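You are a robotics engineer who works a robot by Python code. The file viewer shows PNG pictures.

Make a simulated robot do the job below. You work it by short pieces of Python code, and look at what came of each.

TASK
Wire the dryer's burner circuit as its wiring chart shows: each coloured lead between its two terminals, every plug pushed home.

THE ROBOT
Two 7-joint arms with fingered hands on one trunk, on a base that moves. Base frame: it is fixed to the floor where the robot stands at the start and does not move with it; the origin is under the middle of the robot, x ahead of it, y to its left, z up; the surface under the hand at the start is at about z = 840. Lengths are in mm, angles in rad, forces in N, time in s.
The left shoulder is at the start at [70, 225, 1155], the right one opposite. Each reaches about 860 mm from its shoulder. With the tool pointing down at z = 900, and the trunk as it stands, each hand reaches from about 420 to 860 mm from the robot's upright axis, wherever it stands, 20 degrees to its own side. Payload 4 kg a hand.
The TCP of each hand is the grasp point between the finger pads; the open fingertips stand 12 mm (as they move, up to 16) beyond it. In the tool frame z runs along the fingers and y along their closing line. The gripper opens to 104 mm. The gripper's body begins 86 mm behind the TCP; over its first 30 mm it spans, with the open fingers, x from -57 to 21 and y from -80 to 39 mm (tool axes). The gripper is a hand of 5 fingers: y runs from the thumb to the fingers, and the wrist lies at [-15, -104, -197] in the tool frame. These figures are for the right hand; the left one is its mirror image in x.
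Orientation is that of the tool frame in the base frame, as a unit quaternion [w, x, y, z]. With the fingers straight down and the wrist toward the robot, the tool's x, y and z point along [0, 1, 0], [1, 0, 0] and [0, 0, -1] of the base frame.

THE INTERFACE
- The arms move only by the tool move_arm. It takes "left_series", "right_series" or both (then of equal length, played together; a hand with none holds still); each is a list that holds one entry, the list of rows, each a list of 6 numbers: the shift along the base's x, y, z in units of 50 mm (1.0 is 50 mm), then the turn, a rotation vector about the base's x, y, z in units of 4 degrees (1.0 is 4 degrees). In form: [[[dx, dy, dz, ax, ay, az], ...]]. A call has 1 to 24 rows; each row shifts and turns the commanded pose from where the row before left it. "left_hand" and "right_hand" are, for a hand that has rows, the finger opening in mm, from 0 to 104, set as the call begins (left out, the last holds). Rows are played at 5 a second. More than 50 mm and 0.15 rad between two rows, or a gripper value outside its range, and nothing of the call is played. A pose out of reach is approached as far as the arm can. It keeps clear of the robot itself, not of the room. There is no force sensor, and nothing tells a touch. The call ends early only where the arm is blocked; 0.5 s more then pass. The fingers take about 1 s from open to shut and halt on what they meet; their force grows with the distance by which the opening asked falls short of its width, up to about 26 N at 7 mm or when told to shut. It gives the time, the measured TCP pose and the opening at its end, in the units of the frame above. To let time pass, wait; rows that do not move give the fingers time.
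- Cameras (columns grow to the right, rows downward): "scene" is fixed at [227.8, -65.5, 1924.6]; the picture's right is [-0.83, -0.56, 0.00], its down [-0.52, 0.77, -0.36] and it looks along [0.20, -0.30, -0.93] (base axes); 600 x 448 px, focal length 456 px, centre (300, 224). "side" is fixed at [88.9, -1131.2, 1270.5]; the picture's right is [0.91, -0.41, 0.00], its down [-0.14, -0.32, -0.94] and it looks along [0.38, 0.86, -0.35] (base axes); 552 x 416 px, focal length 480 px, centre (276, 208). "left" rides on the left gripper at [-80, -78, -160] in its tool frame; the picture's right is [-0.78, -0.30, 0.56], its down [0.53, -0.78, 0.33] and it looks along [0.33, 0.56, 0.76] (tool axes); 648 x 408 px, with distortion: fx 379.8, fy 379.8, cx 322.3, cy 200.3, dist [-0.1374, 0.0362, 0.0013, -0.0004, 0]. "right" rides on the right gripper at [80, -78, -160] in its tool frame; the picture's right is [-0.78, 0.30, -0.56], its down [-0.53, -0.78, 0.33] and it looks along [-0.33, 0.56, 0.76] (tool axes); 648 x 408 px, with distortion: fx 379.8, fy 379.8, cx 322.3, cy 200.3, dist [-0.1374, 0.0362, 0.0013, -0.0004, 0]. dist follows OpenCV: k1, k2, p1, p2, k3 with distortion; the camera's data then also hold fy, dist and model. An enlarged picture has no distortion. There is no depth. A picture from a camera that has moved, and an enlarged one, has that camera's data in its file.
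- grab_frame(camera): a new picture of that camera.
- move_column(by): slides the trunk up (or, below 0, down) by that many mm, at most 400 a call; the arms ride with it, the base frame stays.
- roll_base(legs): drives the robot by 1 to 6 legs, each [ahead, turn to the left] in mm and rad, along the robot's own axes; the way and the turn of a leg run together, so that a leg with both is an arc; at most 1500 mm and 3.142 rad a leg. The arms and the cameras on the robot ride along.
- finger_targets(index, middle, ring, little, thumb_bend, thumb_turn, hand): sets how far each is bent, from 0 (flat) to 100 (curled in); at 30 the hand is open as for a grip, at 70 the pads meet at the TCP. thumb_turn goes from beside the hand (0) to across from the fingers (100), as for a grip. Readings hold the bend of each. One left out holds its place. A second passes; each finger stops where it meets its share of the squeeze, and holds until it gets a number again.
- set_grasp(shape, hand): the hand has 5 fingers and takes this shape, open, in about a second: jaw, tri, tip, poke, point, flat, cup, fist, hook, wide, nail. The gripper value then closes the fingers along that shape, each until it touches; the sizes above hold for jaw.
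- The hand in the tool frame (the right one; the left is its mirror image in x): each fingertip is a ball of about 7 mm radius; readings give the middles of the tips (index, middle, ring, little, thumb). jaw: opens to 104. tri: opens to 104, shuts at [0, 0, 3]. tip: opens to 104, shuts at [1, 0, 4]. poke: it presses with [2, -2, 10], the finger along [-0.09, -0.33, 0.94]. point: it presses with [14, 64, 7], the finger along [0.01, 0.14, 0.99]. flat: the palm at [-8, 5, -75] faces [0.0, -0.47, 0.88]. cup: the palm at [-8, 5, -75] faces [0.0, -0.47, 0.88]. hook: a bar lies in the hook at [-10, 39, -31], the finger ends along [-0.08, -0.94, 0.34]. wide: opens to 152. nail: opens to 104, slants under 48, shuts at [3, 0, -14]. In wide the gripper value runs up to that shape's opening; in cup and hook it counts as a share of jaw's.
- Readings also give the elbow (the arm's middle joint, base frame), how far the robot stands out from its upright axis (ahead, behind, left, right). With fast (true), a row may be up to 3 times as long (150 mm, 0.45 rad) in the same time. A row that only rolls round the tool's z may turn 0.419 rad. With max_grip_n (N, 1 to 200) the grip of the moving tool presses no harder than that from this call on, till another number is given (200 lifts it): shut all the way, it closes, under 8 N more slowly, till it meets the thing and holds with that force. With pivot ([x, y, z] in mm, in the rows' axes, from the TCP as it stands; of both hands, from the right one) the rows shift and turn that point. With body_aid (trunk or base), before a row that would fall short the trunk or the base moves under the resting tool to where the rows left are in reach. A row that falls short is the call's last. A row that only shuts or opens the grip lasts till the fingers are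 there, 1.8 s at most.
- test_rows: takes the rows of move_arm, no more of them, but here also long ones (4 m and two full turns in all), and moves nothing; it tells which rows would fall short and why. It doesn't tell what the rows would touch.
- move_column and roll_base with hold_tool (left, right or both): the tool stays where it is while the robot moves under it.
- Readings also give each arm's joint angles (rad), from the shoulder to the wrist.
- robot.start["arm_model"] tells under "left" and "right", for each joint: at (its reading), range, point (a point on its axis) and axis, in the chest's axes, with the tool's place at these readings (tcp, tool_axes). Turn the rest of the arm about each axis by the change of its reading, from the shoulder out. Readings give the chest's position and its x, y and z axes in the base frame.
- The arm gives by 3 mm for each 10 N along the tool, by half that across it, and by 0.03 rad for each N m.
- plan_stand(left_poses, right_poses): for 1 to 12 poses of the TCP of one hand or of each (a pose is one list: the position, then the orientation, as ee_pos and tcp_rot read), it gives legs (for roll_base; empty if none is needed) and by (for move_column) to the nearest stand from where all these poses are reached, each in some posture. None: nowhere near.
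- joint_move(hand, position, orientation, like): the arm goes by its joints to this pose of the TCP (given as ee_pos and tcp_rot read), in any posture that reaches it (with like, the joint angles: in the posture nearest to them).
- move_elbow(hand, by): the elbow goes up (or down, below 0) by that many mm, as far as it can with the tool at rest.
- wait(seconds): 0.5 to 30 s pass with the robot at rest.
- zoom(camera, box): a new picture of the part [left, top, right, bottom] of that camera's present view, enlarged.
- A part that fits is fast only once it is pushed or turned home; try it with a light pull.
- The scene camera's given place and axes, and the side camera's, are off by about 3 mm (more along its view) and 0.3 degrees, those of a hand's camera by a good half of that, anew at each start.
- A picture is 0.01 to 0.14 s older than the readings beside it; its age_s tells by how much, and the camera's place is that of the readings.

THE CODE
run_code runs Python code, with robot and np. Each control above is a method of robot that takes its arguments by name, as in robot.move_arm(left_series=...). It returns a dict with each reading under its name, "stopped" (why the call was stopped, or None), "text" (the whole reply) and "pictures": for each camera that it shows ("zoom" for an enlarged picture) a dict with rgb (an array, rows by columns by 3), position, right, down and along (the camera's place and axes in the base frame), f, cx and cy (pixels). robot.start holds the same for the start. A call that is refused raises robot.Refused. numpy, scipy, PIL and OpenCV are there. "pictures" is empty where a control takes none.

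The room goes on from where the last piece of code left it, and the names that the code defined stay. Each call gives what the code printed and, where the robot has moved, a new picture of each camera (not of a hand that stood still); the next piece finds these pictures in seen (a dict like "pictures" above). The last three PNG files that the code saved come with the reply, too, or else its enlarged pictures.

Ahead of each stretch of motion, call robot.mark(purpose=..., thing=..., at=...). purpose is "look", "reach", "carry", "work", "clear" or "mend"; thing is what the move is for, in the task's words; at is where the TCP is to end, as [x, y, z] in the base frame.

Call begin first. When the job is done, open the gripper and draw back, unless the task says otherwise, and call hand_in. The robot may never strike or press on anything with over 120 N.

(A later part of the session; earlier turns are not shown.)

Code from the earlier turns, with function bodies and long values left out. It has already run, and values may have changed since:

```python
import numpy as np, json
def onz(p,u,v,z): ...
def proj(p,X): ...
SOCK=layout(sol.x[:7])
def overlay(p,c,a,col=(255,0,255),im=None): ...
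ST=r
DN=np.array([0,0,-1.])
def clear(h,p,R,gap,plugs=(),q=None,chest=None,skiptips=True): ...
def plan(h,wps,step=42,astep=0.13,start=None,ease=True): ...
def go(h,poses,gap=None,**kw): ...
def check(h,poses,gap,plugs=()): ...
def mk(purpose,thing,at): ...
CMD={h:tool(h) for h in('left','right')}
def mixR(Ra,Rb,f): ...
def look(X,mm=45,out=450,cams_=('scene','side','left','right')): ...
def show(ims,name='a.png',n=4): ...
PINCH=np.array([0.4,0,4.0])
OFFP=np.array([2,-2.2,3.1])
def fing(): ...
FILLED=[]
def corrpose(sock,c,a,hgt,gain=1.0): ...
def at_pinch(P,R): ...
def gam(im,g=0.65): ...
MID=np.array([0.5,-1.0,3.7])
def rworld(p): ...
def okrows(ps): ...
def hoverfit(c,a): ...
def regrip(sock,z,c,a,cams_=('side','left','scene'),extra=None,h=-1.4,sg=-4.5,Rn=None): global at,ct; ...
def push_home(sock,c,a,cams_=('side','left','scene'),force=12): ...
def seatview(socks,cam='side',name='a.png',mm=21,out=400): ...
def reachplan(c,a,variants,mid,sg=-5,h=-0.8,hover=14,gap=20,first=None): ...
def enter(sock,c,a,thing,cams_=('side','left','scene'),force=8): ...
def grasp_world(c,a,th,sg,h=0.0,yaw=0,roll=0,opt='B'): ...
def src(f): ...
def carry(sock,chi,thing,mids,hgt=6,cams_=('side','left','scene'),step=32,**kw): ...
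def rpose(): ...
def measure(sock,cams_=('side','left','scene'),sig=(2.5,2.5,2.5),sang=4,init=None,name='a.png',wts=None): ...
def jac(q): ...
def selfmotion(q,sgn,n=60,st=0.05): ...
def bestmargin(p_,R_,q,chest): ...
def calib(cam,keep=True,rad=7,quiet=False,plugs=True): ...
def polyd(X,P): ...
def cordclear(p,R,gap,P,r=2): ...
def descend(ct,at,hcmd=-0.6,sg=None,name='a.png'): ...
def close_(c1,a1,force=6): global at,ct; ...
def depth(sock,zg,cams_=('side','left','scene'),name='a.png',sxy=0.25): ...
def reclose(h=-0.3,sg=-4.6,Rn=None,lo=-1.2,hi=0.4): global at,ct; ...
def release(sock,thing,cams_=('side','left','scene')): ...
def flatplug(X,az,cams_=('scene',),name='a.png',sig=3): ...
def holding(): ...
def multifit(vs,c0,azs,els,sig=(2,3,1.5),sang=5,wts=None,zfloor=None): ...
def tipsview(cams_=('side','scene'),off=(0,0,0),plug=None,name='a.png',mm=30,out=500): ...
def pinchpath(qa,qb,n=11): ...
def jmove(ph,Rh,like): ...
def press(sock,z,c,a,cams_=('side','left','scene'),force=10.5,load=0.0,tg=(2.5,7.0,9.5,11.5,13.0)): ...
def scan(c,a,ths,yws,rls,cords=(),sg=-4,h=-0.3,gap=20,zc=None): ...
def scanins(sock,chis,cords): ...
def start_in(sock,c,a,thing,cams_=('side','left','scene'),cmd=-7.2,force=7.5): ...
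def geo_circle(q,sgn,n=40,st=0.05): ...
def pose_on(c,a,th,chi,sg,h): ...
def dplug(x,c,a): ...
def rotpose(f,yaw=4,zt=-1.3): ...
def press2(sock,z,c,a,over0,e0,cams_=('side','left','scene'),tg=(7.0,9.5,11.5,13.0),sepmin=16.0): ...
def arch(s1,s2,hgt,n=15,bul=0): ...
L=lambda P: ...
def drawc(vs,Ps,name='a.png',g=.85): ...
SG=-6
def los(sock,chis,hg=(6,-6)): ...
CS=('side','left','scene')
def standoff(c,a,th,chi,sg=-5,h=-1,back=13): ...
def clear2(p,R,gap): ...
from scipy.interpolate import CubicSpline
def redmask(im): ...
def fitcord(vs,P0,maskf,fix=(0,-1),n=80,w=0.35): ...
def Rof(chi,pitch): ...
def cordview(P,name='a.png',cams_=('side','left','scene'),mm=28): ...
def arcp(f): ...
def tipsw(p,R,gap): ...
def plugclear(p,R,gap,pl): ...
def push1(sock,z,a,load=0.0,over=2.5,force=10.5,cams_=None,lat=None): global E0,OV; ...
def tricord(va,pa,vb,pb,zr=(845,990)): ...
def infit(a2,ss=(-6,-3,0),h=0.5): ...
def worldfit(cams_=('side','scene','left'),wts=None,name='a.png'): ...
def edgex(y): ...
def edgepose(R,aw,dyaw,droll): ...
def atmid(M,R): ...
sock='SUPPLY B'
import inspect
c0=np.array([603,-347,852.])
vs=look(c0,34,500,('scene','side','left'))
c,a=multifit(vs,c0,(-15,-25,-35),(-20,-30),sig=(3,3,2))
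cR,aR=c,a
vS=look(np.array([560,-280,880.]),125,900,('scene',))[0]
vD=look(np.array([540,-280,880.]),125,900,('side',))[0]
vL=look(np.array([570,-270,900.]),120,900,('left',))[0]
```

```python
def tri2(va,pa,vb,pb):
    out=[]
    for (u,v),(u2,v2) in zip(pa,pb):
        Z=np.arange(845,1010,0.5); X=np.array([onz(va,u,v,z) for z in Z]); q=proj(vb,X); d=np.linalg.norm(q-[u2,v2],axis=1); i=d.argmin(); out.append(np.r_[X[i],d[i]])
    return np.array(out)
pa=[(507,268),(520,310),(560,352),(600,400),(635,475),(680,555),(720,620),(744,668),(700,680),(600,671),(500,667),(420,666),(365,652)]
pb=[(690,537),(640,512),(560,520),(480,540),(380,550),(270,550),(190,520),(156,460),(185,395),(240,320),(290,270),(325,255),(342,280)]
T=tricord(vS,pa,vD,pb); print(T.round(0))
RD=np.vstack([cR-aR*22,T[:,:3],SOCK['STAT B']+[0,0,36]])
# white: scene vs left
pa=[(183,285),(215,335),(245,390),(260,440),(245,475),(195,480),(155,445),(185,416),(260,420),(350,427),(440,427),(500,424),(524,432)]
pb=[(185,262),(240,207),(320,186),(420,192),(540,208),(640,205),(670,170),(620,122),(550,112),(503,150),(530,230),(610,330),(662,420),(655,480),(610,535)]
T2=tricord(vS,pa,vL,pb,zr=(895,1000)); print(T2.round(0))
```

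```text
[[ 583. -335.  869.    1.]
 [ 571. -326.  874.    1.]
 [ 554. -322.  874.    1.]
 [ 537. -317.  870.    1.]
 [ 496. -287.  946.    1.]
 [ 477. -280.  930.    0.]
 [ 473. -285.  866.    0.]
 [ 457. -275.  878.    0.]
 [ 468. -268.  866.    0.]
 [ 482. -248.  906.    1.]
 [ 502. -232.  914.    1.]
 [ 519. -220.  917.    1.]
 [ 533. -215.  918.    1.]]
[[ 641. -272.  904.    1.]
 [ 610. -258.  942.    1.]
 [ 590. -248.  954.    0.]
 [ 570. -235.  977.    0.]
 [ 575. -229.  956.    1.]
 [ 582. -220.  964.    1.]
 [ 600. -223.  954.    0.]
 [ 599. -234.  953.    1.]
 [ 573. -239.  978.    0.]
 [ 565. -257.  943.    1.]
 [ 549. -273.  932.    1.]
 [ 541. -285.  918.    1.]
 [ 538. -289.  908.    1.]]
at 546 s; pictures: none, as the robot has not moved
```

```python
def dens(P,st=5):
    P=np.array(P,float); t=np.r_[0,np.cumsum(np.linalg.norm(np.diff(P,axis=0),axis=1))]; return CubicSpline(t,P)(np.arange(0,t[-1],st))
RD=dens([(578,-331,872),(571,-326,874),(554,-322,874),(537,-317,870),(515,-307,867),(495,-296,865),(473,-285,866),(457,-275,878),(465,-262,893),(482,-248,906),(502,-232,914),(519,-220,917),(533,-215,918),SOCK['STAT B']+[0,0,36]])
WC=dens([(641,-272,904),(632,-268,925),(610,-258,942),(590,-248,954),(575,-236,965),(572,-225,968),(585,-220,965),(598,-224,956),(597,-234,953),(582,-245,948),(565,-257,943),(549,-273,932),(541,-285,918),(538,-289,905)])
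drawc([vS,vD],[RD,WC],'a.png')
print('cord len',len(RD)*5,len(WC)*5)
scan(cR,aR,(35,42,50),(0,15,30),(-15,0,15),(WC,),sg=-5.5,h=-1,gap=19)
```

```text
cord len 270 255
35 0 -15 (0.91, -1.1) tab (12.6, 1) blk (12.3, 1) plg (23.9, 8) [(19.5, 17)]
35 0 0 (1.01, -0.9) tab (19.3, 1) blk (11.7, 4) plg (28.3, 2) [(26.6, 15)]
35 0 15 (0.95, -0.8) tab (23.5, 4) blk (8.5, 4) plg (31.2, 2) [(30.8, 15)]
35 15 -15 (0.86, -1.1) tab (12.6, 1) blk (0.5, 1) plg (23.7, 2) [(14.3, 15)]
35 15 0 (1.03, -1.0) tab (23.9, 1) blk (10.2, 1) plg (31.3, 2) [(25.2, 15)]
35 15 15 (1.09, -0.9) tab (23.5, 4) blk (14.1, 1) plg (36.4, 2) [(29.7, 15)]
35 30 -15 (0.77, -1.2) tab (12.6, 1) blk (-9.4, 1) plg (12.0, 2) [(8.2, 15)]
35 30 0 (0.83, -1.2) tab (20.4, 4) blk (4.0, 1) plg (26.2, 2) [(26.8, 2)]
35 30 15 (0.86, -1.1) tab (23.5, 4) blk (6.4, 1) plg (30.1, 2) [(28.7, 2)]
42 0 -15 (0.83, -1.2) tab (13.6, 1) blk (14.7, 1) plg (23.0, 8) [(20.1, 15)]
42 0 0 (1.0, -1.0) tab (20.4, 1) blk (13.3, 4) plg (27.7, 2) [(32.6, 15)]
42 0 15 (1.03, -0.8) tab (24.1, 4) blk (10.4, 4) plg (32.1, 2) [(37.3, 2)]
42 15 -15 (0.77, -1.2) tab (13.6, 1) blk (3.8, 1) plg (24.5, 11) [(21.3, 17)]
42 15 0 (0.92, -1.1) tab (25.0, 1) blk (11.6, 1) plg (36.9, 8) [(34.4, 2)]
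42 15 15 (0.97, -1.0) tab (24.1, 4) blk (15.1, 1) plg (37.0, 2) [(39.4, 2)]
42 30 -15 (0.68, -1.3) tab (13.6, 1) blk (-6.7, 1) plg (19.2, 2) [(15.7, 15)]
42 30 0 (0.73, -1.3) tab (21.1, 4) blk (5.4, 1) plg (31.9, 2) [(33.3, 2)]
42 30 15 (0.76, -1.2) tab (24.1, 4) blk (7.7, 1) plg (36.2, 2) [(36.4, 2)]
50 0 -15 (0.75, -1.3) tab (14.7, 1) blk (16.1, 1) plg (23.1, 8) [(20.4, 15)]
50 0 0 (0.9, -1.1) tab (21.5, 1) blk (15.1, 4) plg (27.3, 2) [(33.9, 2)]
50 0 15 (1.04, -1.0) tab (24.4, 4) blk (12.6, 4) plg (33.4, 2) [(38.3, 2)]
50 15 -15 (0.67, -1.3) tab (14.7, 1) blk (6.8, 1) plg (23.9, 8) [(20.9, 17)]
50 15 0 (0.8, -1.2) tab (26.1, 1) blk (12.9, 1) plg (36.5, 8) [(41.1, 8)]
50 15 15 (0.84, -1.2) tab (24.4, 4) blk (15.9, 4) plg (36.5, 2) [(41.2, 2)]
50 30 -15 (0.58, -1.4) tab (14.7, 1) blk (-3.5, 1) plg (19.4, 14) [(19.1, 11)]
50 30 0 (0.62, -1.4) tab (21.7, 4) blk (7.0, 1) plg (37.5, 2) [(40.4, 2)]
50 30 15 (0.65, -1.4) tab (24.4, 4) blk (9.2, 1) plg (38.4, 8) [(42.7, 8)]
at 546 s; pictures: a.png
```

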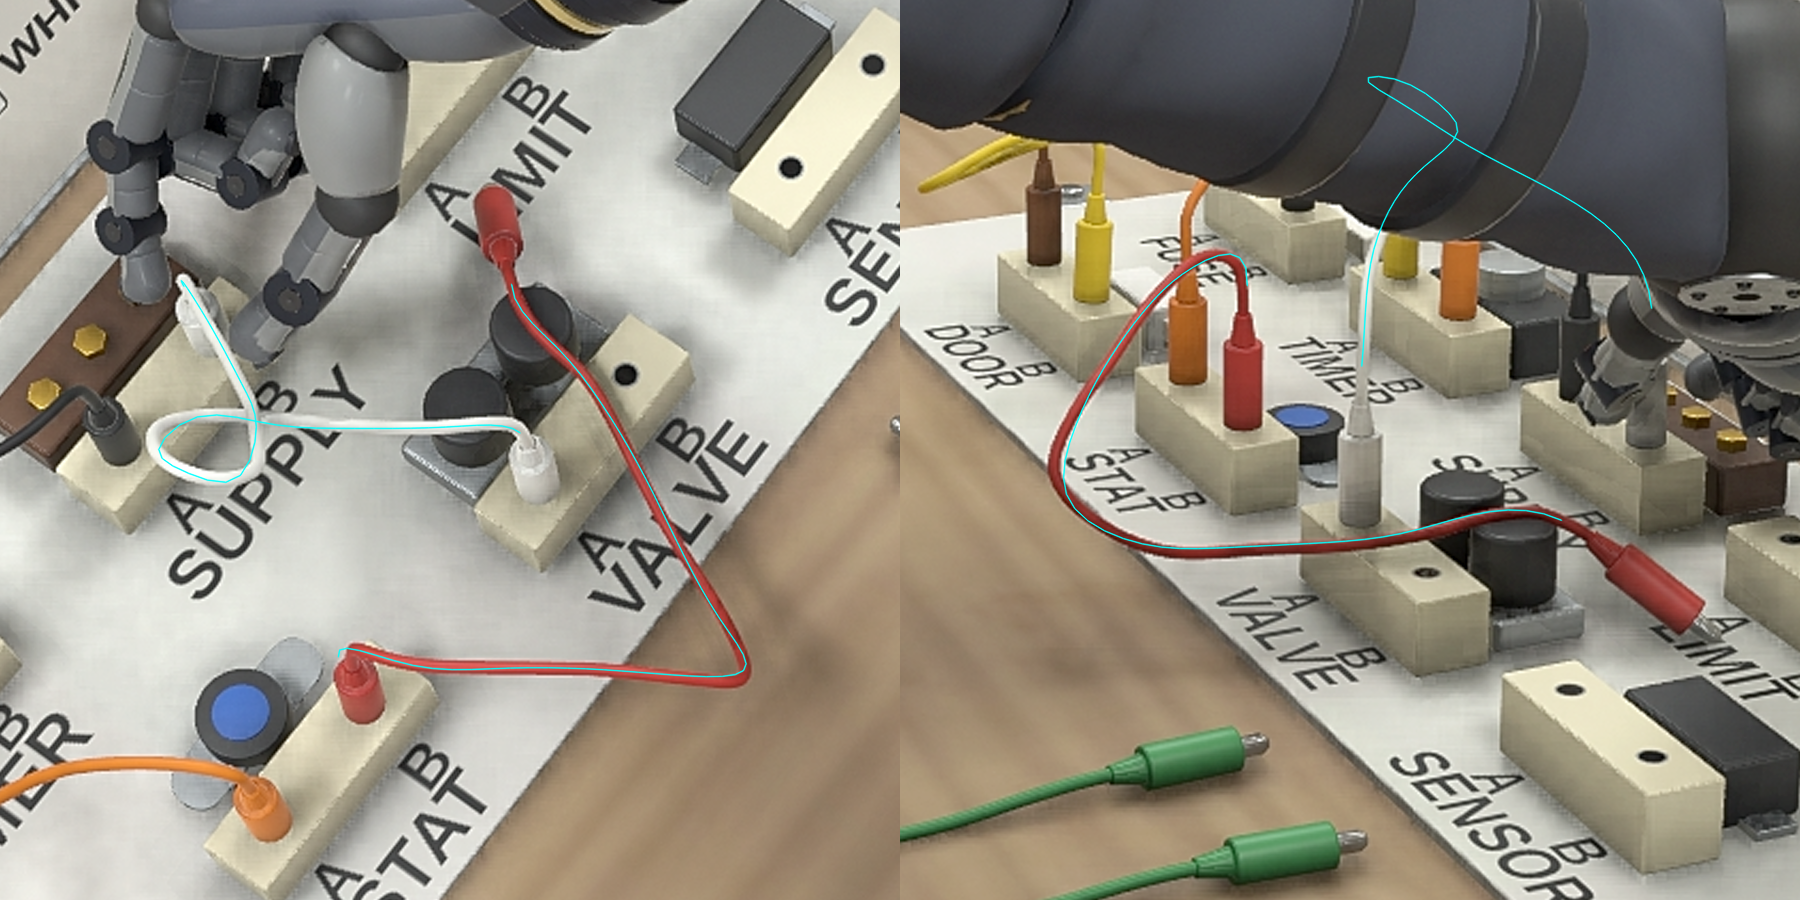

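```python
p1,R1=grasp_world(cR,aR,44,-5.5,h=-1,yaw=3,roll=3)
dw=np.cross(R1[:,1],aR); dw*=np.sign(dw@DN)/np.linalg.norm(dw); print(dw,R1[:,2])
p0,R0=CMD['right']; P0=p0+R0@PINCH; P1=p1+R1@PINCH
ph=p1-dw*15
wps=[at_pinch(P0+[0,-16,14],R0)+(14,),at_pinch(P0+[-8,-42,30],mixR(R0,R1,0.3))+(22,),at_pinch(P1-dw*40+[0,0,8],mixR(R0,R1,0.9))+(24,),(ph,R1,12)]
ps=plan('right',wps,step=24,astep=0.12)
print(check('right',ps,21,FILLED)); print([cordclear(p-OFFP,R,21,WC)[0] for p,R in ps]); print([cordclear(p-OFFP,R,21,RD)[0] for p,R in ps]); print([clear('right',p-OFFP,R,21,FILLED)['plugs'][0] for p,R in ps]); print(okrows(ps))
```

```text
[-0.42  0.39 -0.82] [ 0.17 -0.09 -0.98]
(16, 0.54, {'table': (37.6, 1, 15), 'chart': (40.3, 8, 0), 'blocks': (9.4, 14, 0), 'plugs': (1.7, 3, 0)})
[14.2, 14.5, 16.0, 19.6, 25.0, 30.1, 33.1, 34.5, 36.9, 39.6, 40.5, 42.2, 38.2, 34.8, 33.8, 33.6]
[41.0, 45.7, 45.0, 45.6, 45.6, 42.9, 38.9, 36.3, 35.3, 36.0, 38.2, 41.6, 35.7, 28.7, 24.9, 23.5]
[2.4, 8.1, 11.4, 16.5, 22.9, 28.1, 32.2, 35.2, 36.7, 39.2, 42.6, 46.1, 40.4, 33.6, 30.5, 29.6]
True
at 546 s; pictures: scene, side
```

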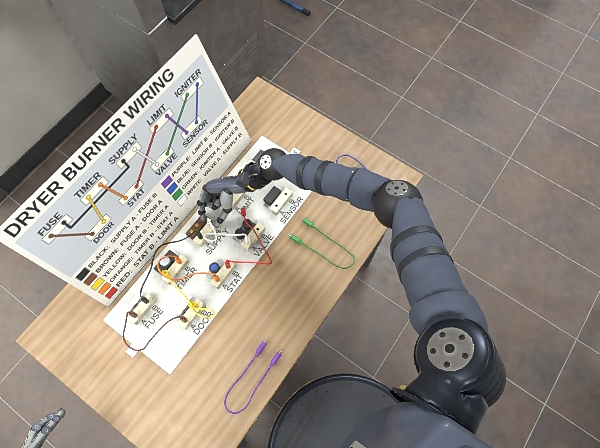

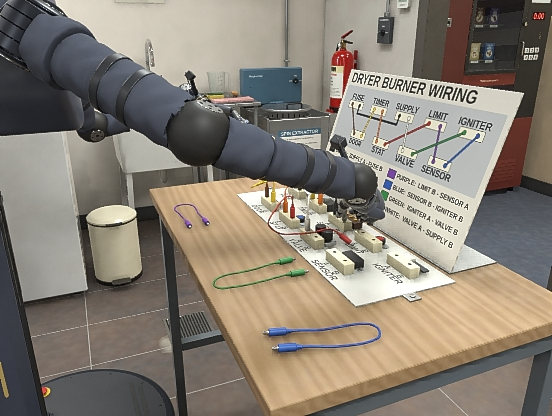

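```python
mk('clear','white plug',ps[3][0]); 
go('right',ps[:4])
mk('mend','red plug',p1); go('right',ps[4:]); fing()
ct,at=hoverfit(cR,aR); print(np.round(ST['right_joint angles'],2))
```

```text
t=547.3 right at [ 640.3 -308.2  909. ] err [-0.29 -0.75 -0.31] rot [0.14 0.3  0.32] gap 21.5 chest z 1260.5 elbow [269.2, -468.3, 1153.9] stopped None
t=550.1 right at [ 602.8 -353.6  876.7] err [ 0.02 -1.85  0.35] rot [-0.13  0.4  -0.19] gap 21.5 chest z 1263.1 elbow [236.0, -499.7, 1179.8] stopped None
  tips [0.1, 18.1, 3.7] [0.0, -18.2, 3.8] gap 21.5 pinchCMD [ 603.16 -351.84  872.35]
{'s': -3.8, 'h': 15.6, 'lat': 0.4, 'sep': 36.3, 'th': 44.8, 'skew': -3.2} 0.36 offset [-0.25  2.32 -0.29]
[ 1.1   1.04 -1.47  1.35  1.78 -0.57 -0.86]
at 550 s; pictures: scene, right, side, b.png
```

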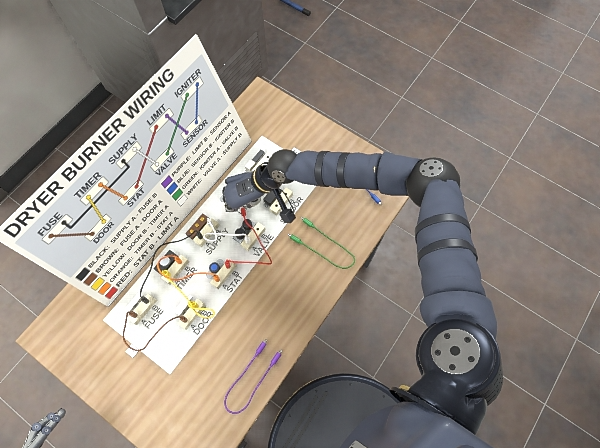

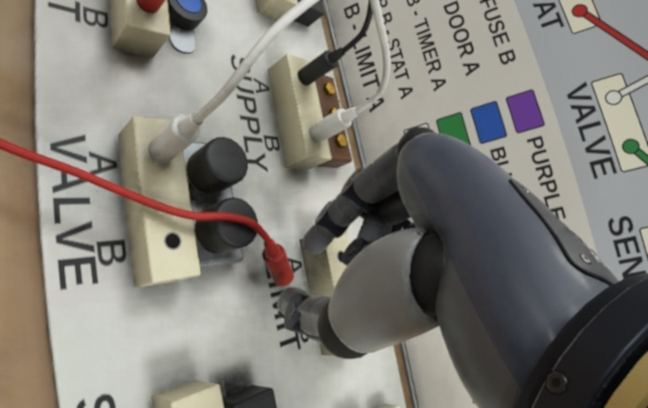

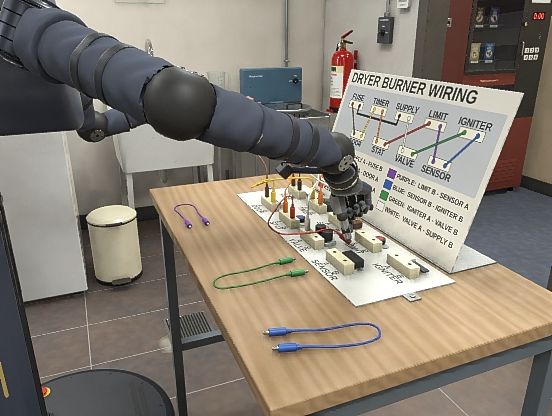

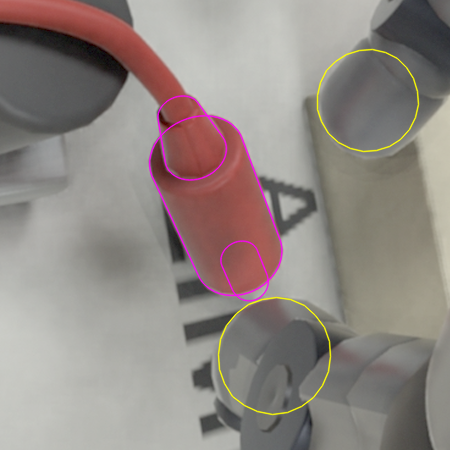

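```python
c1,a1,g=descend(ct,at,hcmd=-1.0,sg=-5.5)
```

```text
t=550.9 right at [ 595.3 -343.3  863.1] err [-0.91  0.15 -0.65] rot [-0.13  0.4  -0.19] gap 21.5 chest z 1263.1 elbow [235.4, -498.5, 1177.2] stopped None
down {'s': -5.6, 'h': -1.1, 'lat': -2.3, 'sep': 36.3, 'th': 44.4, 'skew': -2.7} 0.33
at 551 s; pictures: scene, right, side, a.png
```

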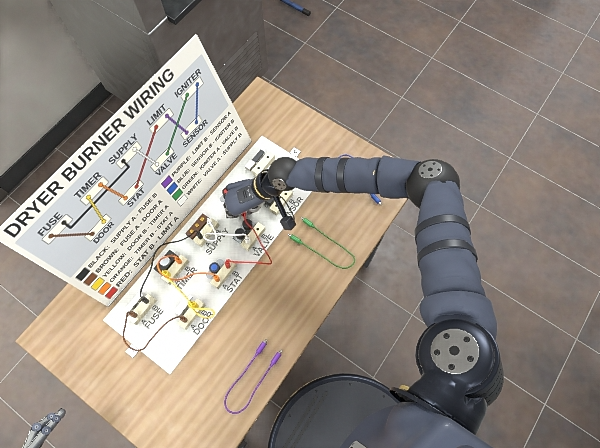

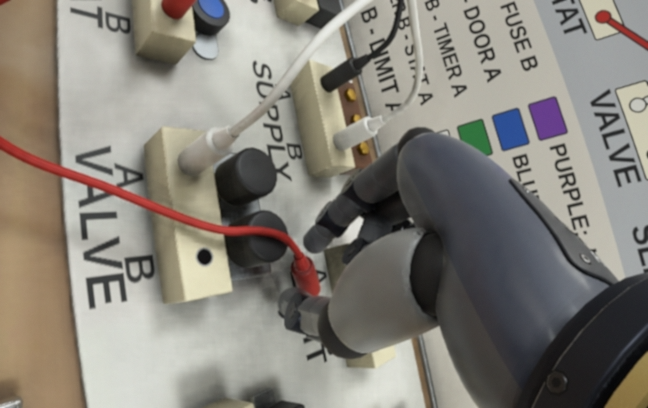

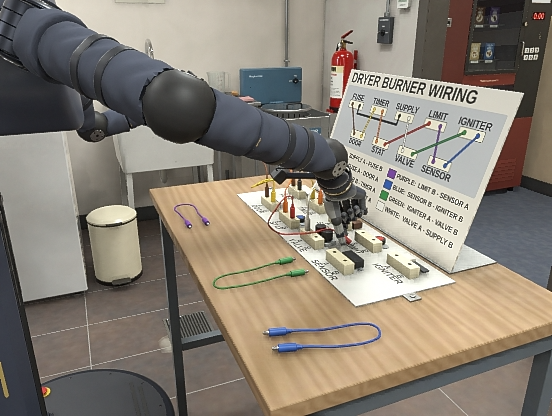

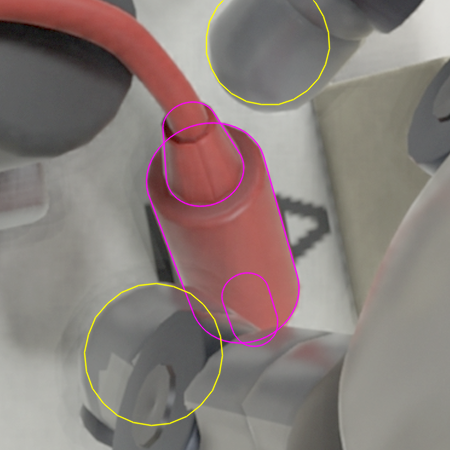

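```python
g=close_(c1,a1,6)
```

```text
t=552.6 right at [ 596.8 -344.2  863.5] err [ 0.59 -0.75 -0.25] rot [-0.16  0.28 -0.33] gap 6.9 chest z 1263.1 elbow [233.8, -498.3, 1176.7] stopped None
  tips [1.7, 11.1, 3.9] [-0.5, -11.4, 3.6] gap 6.9 pinchCMD [ 596.59 -343.54  859.75]
closed {'s': -5.6, 'h': -2.0, 'lat': -0.5, 'sep': 22.6, 'th': 45.8, 'skew': -5.8} 0.26
at 553 s; pictures: scene, right, side, b.png
```

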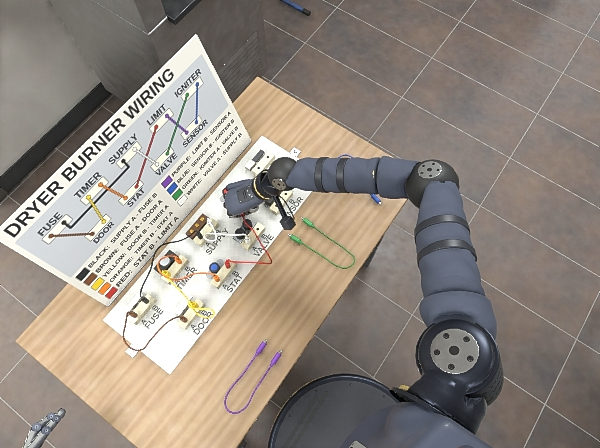

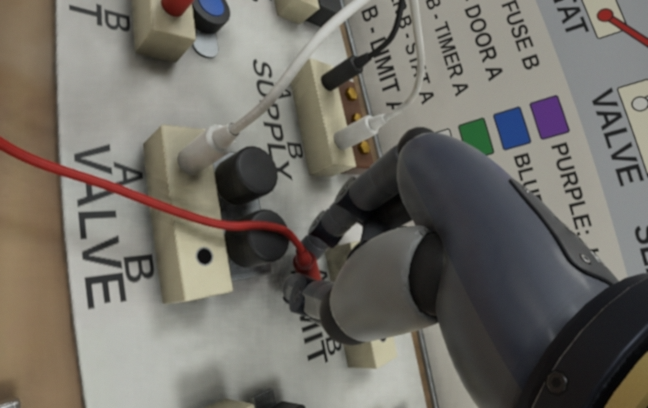

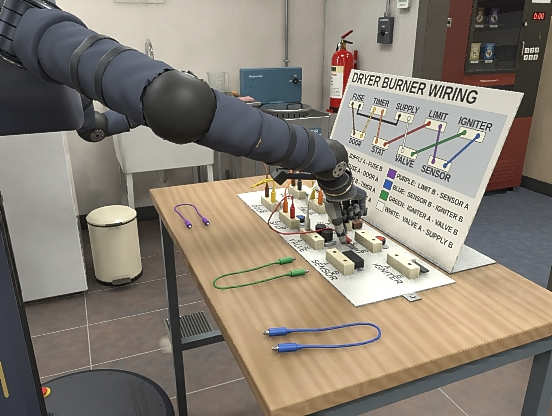

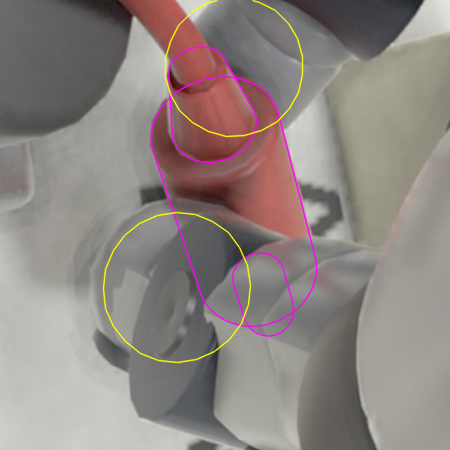

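```python
INH=(ct,at); TH=g['th']; sock='LIMIT A'; ch=np.array(ST['chest position'])
scanins(sock,(80,90,100,110,120),(WC,))
los(sock,(85,95,105,115))
```

```text
80 0.95 blk (6.6, 13) plg (61.7, 3) chart (52.7, 8) [(66.2, 3)]
90 0.85 blk (4.6, 13) plg (62.7, 0) chart (47.4, 8) [(67.4, 0)]
100 0.53 blk (3.0, 13) plg (59.6, 0) chart (39.0, 14) [(64.3, 0)]
110 None blk (2.5, 13) plg (56.6, 0) chart (30.5, 14) [(61.3, 0)]
120 None blk (2.5, 13) plg (53.8, 0) chart (20.5, 14) [(58.4, 0)]
85 [[8, -3], [18, 9], [-4, -4]] 0.97
95 [[6, -5], [19, 10], [-2, -3]] 0.73
105 [[14, 5], [20, 10], [0, -1]] 0.23
115 [[13, 3], [20, 11], [2, 0]] None
at 553 s; pictures: none, as the robot has not moved
```

```python
p0,R0=CMD['right']; P0=p0+R0@PINCH
r_=carry(sock,90,'red plug to LIMIT A',[(P0+[1,0,14],0.03),(np.array([608,-346,900.]),0.45)],hgt=6,cams_=CS,step=22)
c,a=r_; print(np.round(ST['right_joint angles'],2))
```

```text
at home {'table': (39.2, 13), 'chart': (47.4, 8), 'blocks': (10.5, 13), 'plugs': (65.3, 0)}
(14, 0.7, {'table': (35.0, 1, 0), 'chart': (52.2, 8, 13), 'blocks': (20.0, 4, 0), 'plugs': (28.4, 2, 0)})
t=555.8 right at [ 640.6 -354.9  903.6] err [-0.07 -1.05  1.31] rot [0.13 0.15 0.26] gap 7.7 chest z 1263.7 elbow [237.6, -476.8, 1127.4] stopped None
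  tips [1.0, 11.0, 4.0] [-0.5, -11.4, 3.6] gap 7.7 pinchCMD [ 640.93 -350.7   899.8 ]
calib left [ 0.24 -0.31 -0.3  -0.    0.03 -0.01] {'LIMIT A': 0.1, 'LIMIT B': 0.0, 'IGNITER B': 0.0, 'SENSOR B': 0.1, 'FUSE A*': 0.3, 'DOOR A*': 0.2, 'SUPPLY A*': 0.2, 'FUSE B*': 0.3, 'TIMER A*': 0.8, 'STAT A*': 0.2, 'TIMER B*': 0.5}
tip-socket [ 2.07 -2.01  7.21] lean deg (tip toward x,y) [ 2.34 -0.17] score 0.23
[ 0.84  0.92 -1.09  0.94  2.48 -0.71 -0.55]
at 556 s; pictures: scene, right, side, a.png
```

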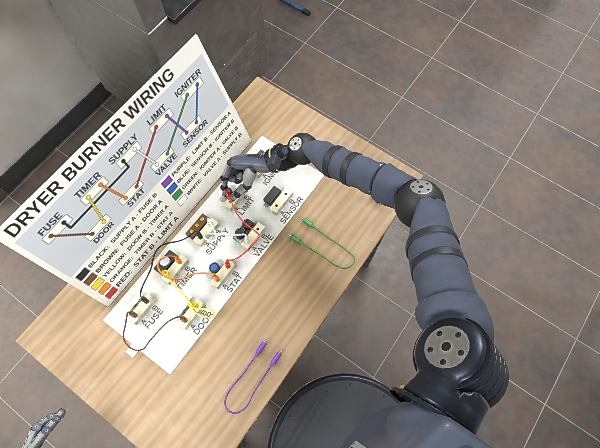

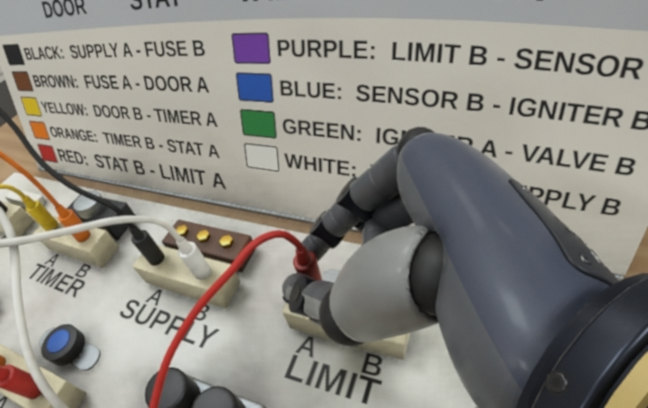

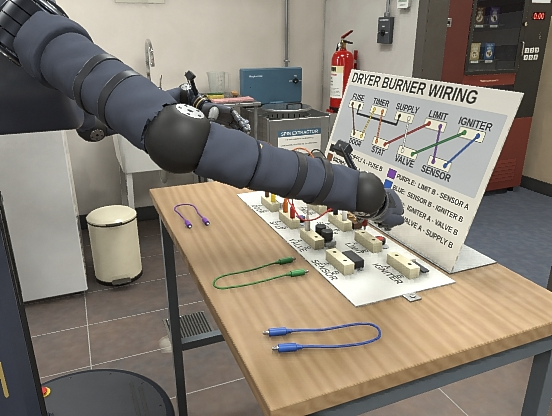

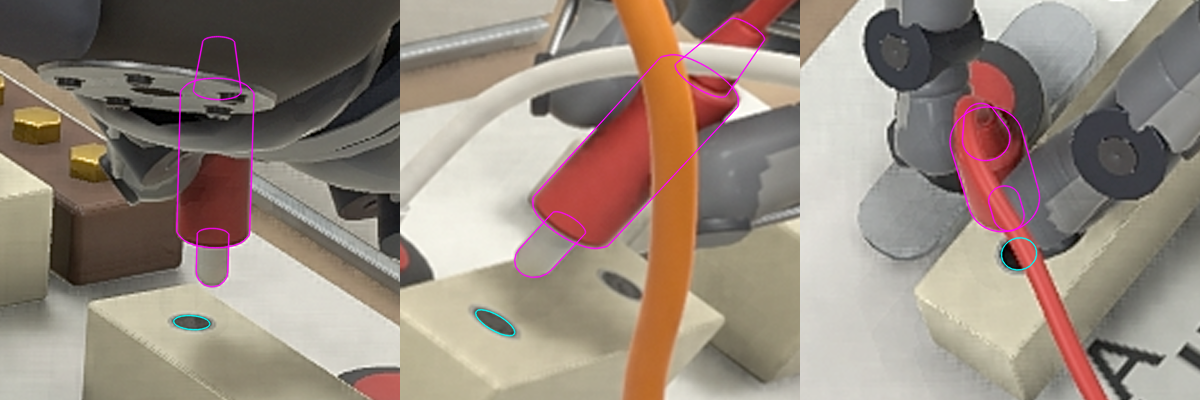

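```python
SKIP=[sock]
p,R=corrpose(sock,c,a,1.8,0.85); go('right',plan('right',[(p,R)],step=4,astep=0.05,ease=False)); fing()
c,a=measure(sock,CS,init=(SOCK[sock]+[0,0,24.1],DN),sig=(1.5,1.5,1.5),sang=2.5)
```

```text
t=556.7 right at [ 640.8 -352.4  895.8] err [ 1.2  -0.5  -1.16] rot [-0.06 -0.03  0.14] gap 7.7 chest z 1263.7 elbow [239.1, -475.8, 1127.1] stopped None
  tips [1.0, 11.0, 4.0] [-0.5, -11.4, 3.6] gap 7.7 pinchCMD [ 639.77 -348.75  894.47]
tip-socket [1.21 0.25 1.73] lean deg (tip toward x,y) [0.97 0.1 ] score 0.22
at 557 s; pictures: scene, right, side, a.png
```

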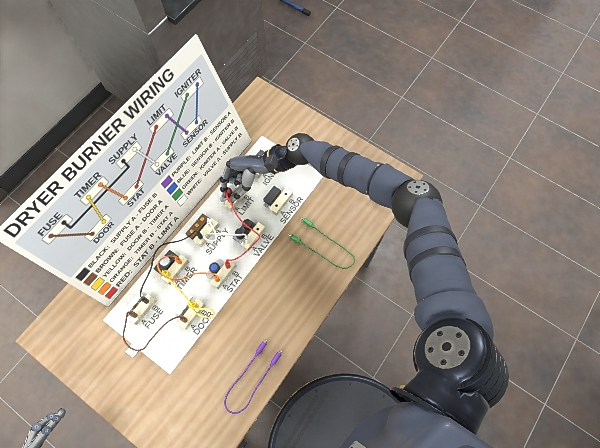

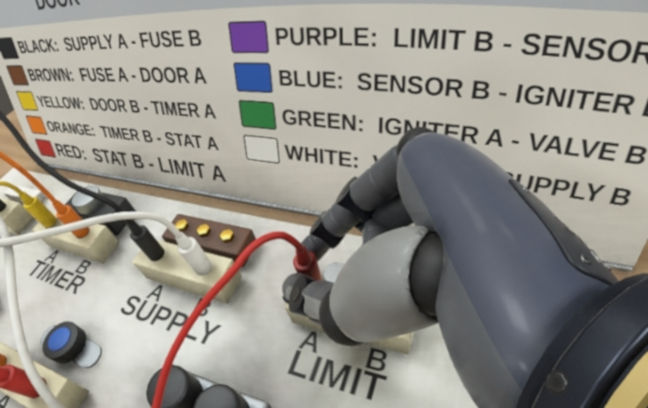

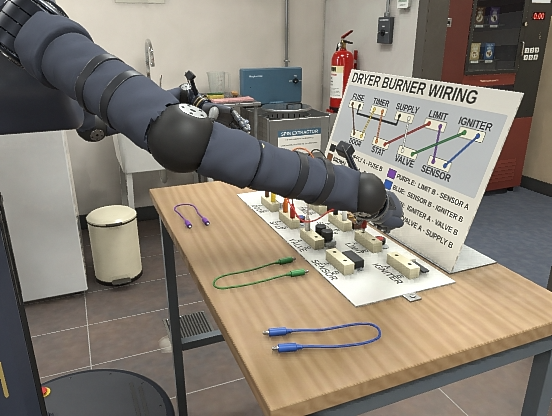

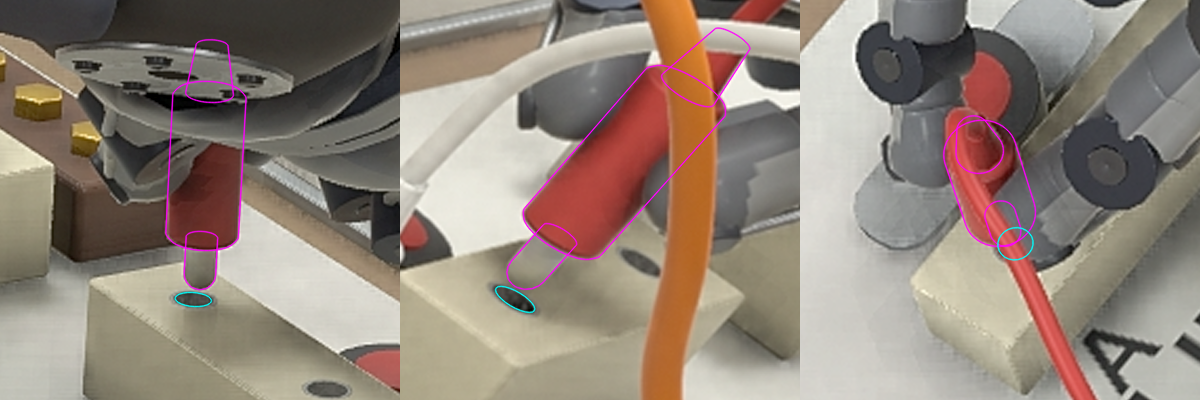

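```python
def mouth(sock,c,a,thing,zt=-1.3,cams_=None):
    tip=c+a*22.3-SOCK[sock]; p,R=CMD['right']; d=np.r_[-tip[:2],0]
    mk('work',thing,p+d-[0,0,tip[2]+9.5])
    go('right',[(p+d*0.95-[0,0,max(0,tip[2]-1.3)],R),(p+d+[0,0,zt-tip[2]],R)]); fing()
    return depth(sock,zt,cams_ or CS,sxy=0.8)
z,c,a=mouth(sock,c,a,'red plug into LIMIT A')
```

```text
t=557.5 right at [ 639.4 -352.1  894.2] err [1.01 0.05 0.27] rot [ 0.04 -0.28  0.12] gap 7.8 chest z 1263.7 elbow [239.7, -473.8, 1126.7] stopped None
  tips [1.0, 11.0, 4.0] [-0.5, -11.4, 3.6] gap 7.8 pinchCMD [ 638.56 -349.    891.44]
depth: tip-socket [ 0.1   0.   -1.15] lean [2.84 0.42] score 0.23
at 558 s; pictures: scene, side, a.png
```

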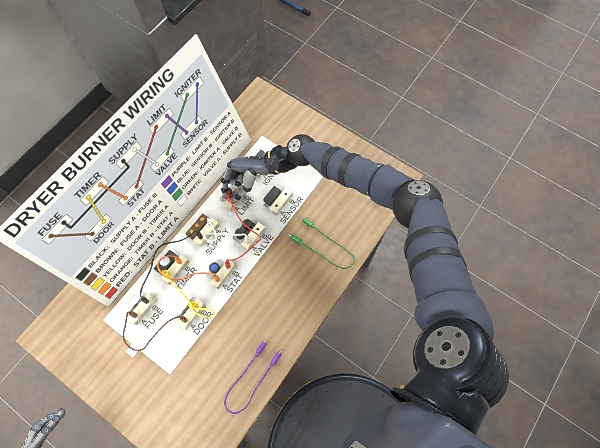

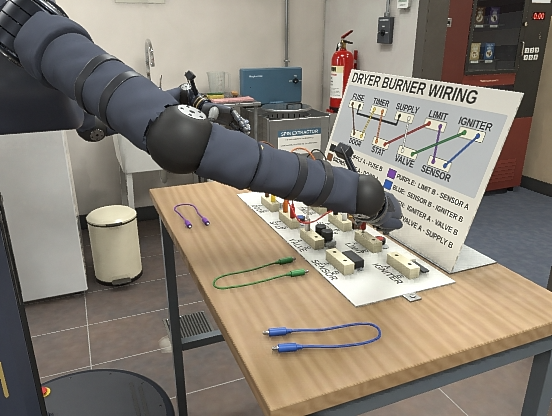

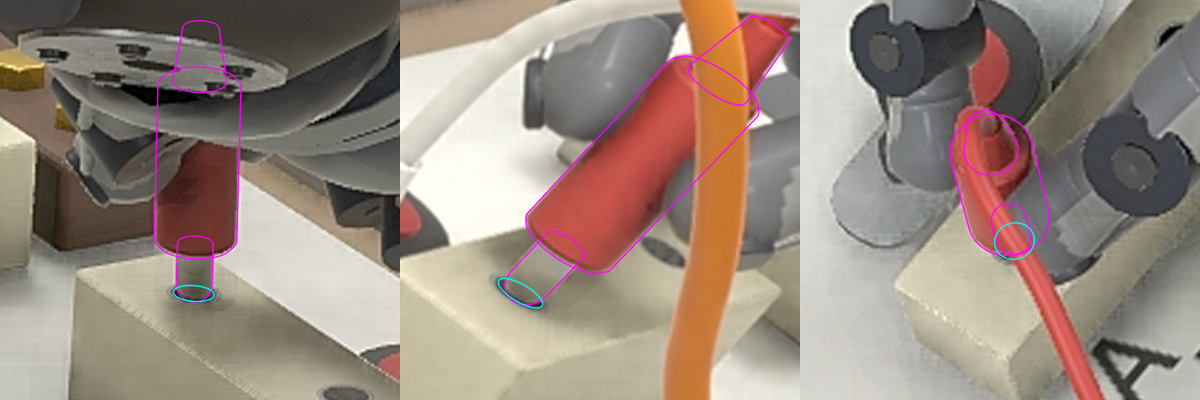

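```python
z,c,a=push1(sock,z,a,load=0.3)
```

```text
t=558.7 right at [ 637.7 -352.1  887.1] err [-1.83 -0.12  3.77] rot [ 0.22 -0.32  0.21] gap 6.8 chest z 1264.3 elbow [243.7, -467.5, 1123.7] stopped None
  tips [2.4, 10.3, 4.6] [2.1, -10.9, 3.4] gap 6.8 pinchCMD [ 639.7  -348.83  880.84]
depth: tip-socket [ 0.2   0.11 -5.02] lean [ 1.34 -3.19] score 0.15
  in-hand shift [0.33 0.06 0.14] turn 2.6 th 47.9 score 0.16
{'s': -6.5, 'h': -2.8, 'lat': 0.2, 'sep': 21.2, 'th': 47.9, 'skew': -4.3}
at 559 s; pictures: scene, right, side, a.png, b.png
```

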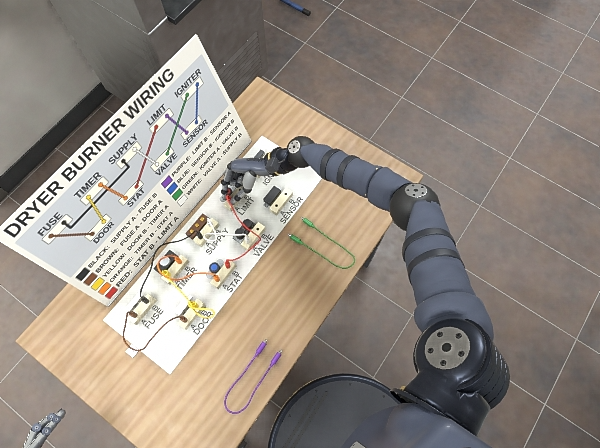

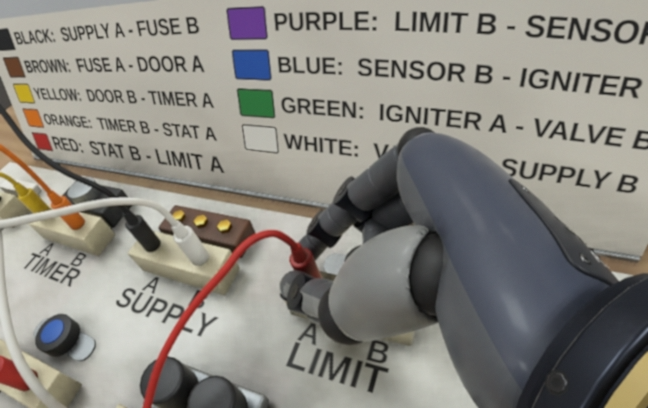

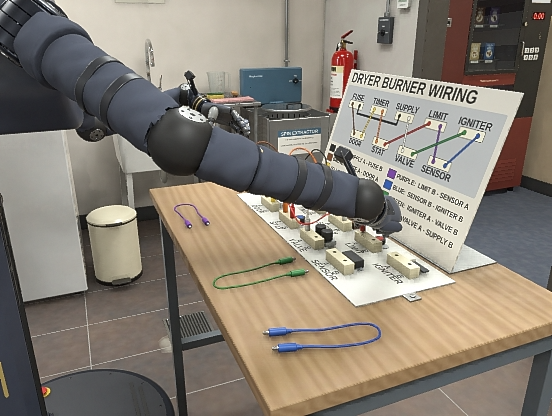

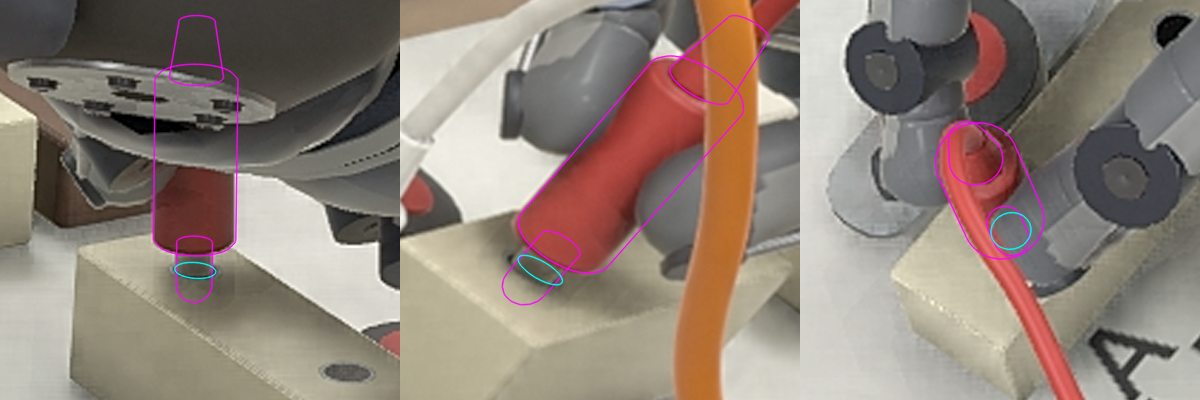

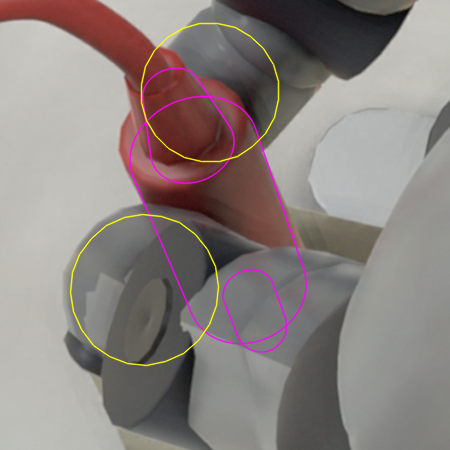

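```python
calib('left'); z,c,a=depth(sock,-5.2,CS)
```

```text
calib left [-0.64  0.54  0.17 -0.04 -0.02 -0.01] {'SENSOR A': 0.0, 'SENSOR B': 0.0, 'FUSE A*': 0.3, 'DOOR A*': 0.2, 'SUPPLY A*': 0.2, 'FUSE B*': 0.3, 'TIMER A*': 0.8, 'STAT A*': 0.1, 'TIMER B*': 0.6}
depth: tip-socket [ 0.1  -0.12 -4.84] lean [ 1.67 -3.26] score 0.17
at 559 s; pictures: a.png
```

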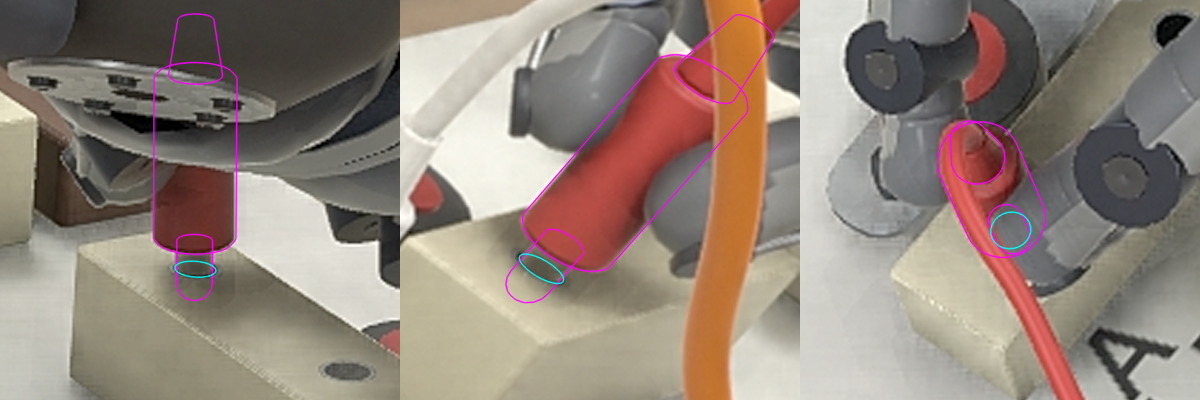

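```python
zz=press2(sock,z,c,a,2.5,E0,CS)
```

```text
t=559.4 right at [ 640.2 -352.   885.2] err [0.32 0.67 6.37] rot [ 0.41 -0.43  0.07] gap 6.9 chest z 1264.3 elbow [246.3, -463.5, 1118.7] stopped None
depth: tip-socket [ 0.2  -0.26 -5.49] lean [-0.39 -4.6 ] score 0.12
  in-hand shift [-0.14  0.15 -0.14] turn 1.8 th 49.7 score 0.17
  overtravel 7.0 sep 19.9 dx -1.0
t=560.1 right at [ 642.2 -352.4  881. ] err [2.4  1.17 4.67] rot [ 0.22 -0.46  0.14] gap 7.2 chest z 1264.2 elbow [244.0, -465.6, 1115.5] stopped None
depth: tip-socket [-0.43 -0.45 -9.08] lean [-2.9  -2.26] score 0.13
  in-hand shift [ 0.04  0.23 -0.09] turn 1.5 th 49.0 score 0.17
  overtravel 9.5 sep 19.3 dx -2.7
t=560.7 right at [ 640.4 -353.1  881.8] err [1.21 0.94 7.47] rot [ 0.38 -0.61  0.08] gap 7.3 chest z 1264.3 elbow [245.2, -466.0, 1120.3] stopped None
depth: tip-socket [ 0.17 -0.24 -9.76] lean [-0.65 -3.2 ] score 0.15
  in-hand shift [ 0.01  0.2  -0.09] turn 1.5 th 49.5 score 0.19
  overtravel 11.5 sep 19.3 dx -2.7
t=561.6 right at [ 639.2 -352.1  883.4] err [ 0.01  1.94 -2.51] rot [-0.06  0.12  0.2 ] gap 6.8 chest z 1265.9 elbow [238.9, -467.6, 1120.9] stopped None
  tips [1.2, 10.3, 4.2] [0.5, -10.0, 2.8] gap 6.8 pinchCMD [ 639.36 -350.89  883.42]
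depth: tip-socket [ 0.17 -0.17 -9.36] lean [2.71 0.27] score 0.15
after pull -9.36
at 562 s; pictures: scene, right, side, b.png, a.png
```

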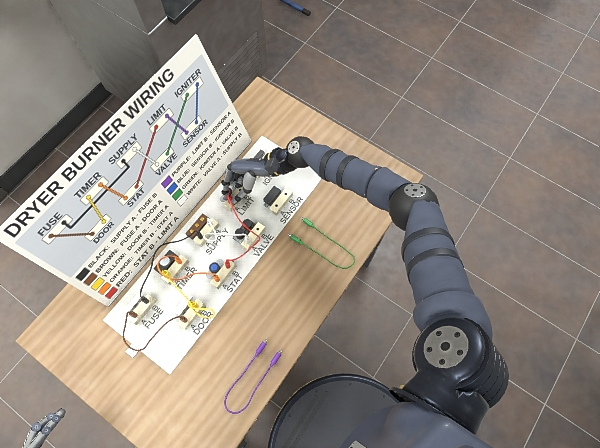

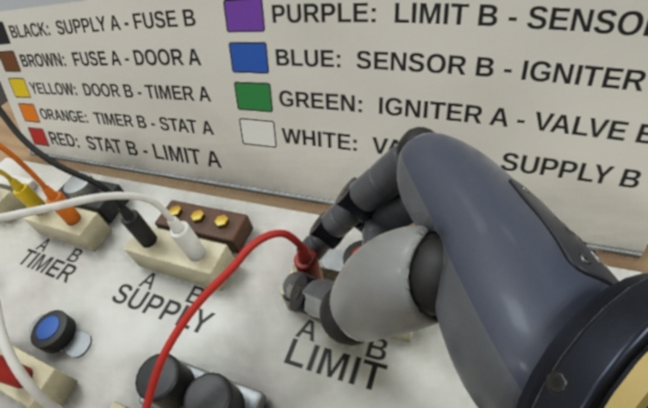

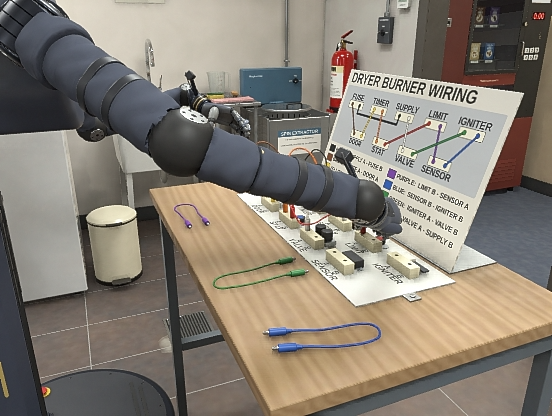

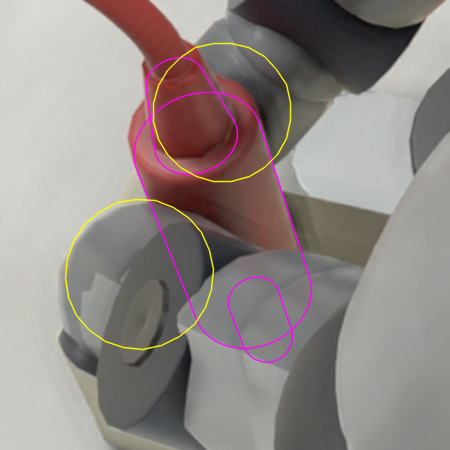

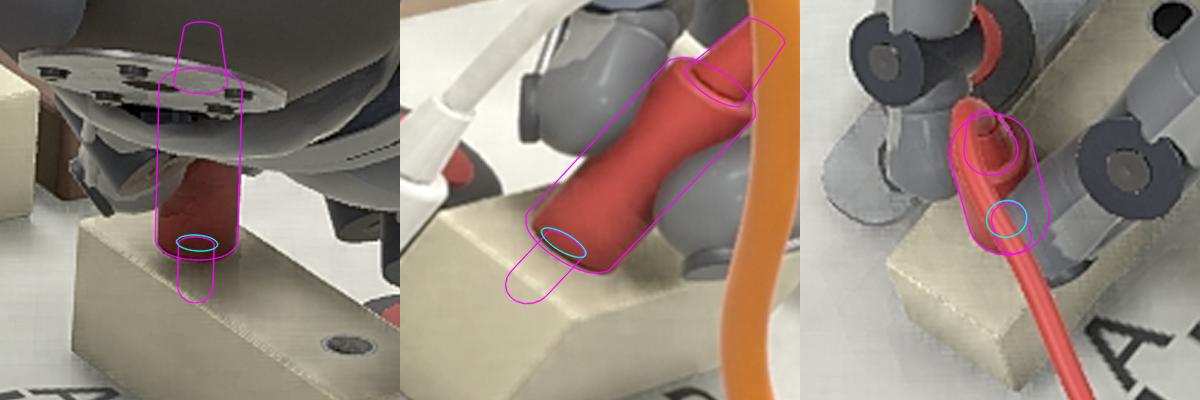

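```python
z=release(sock,'red plug',CS); SKIP=[]; print(FILLED)
print(MID,PINCH,OFFP,SG)
```

```text
t=563.2 right at [ 638.1 -353.4  884.7] err [-1.09  0.64 -1.21] rot [0.12 0.15 0.14] gap 19.2 chest z 1266.0 elbow [240.8, -469.9, 1122.7] stopped None
depth: tip-socket [ 0.23 -0.33 -9.37] lean [2.55 0.53] score 0.22
['FUSE A', 'DOOR A', 'SUPPLY A', 'FUSE B', 'DOOR B', 'TIMER A', 'STAT A', 'TIMER B', 'STAT B', 'VALVE A', 'SUPPLY B', 'LIMIT A']
[ 0.5 -1.   3.7] [0.4 0.  4. ] [ 2.  -2.2  3.1] -6
at 563 s; pictures: scene, right, side, a.png
```

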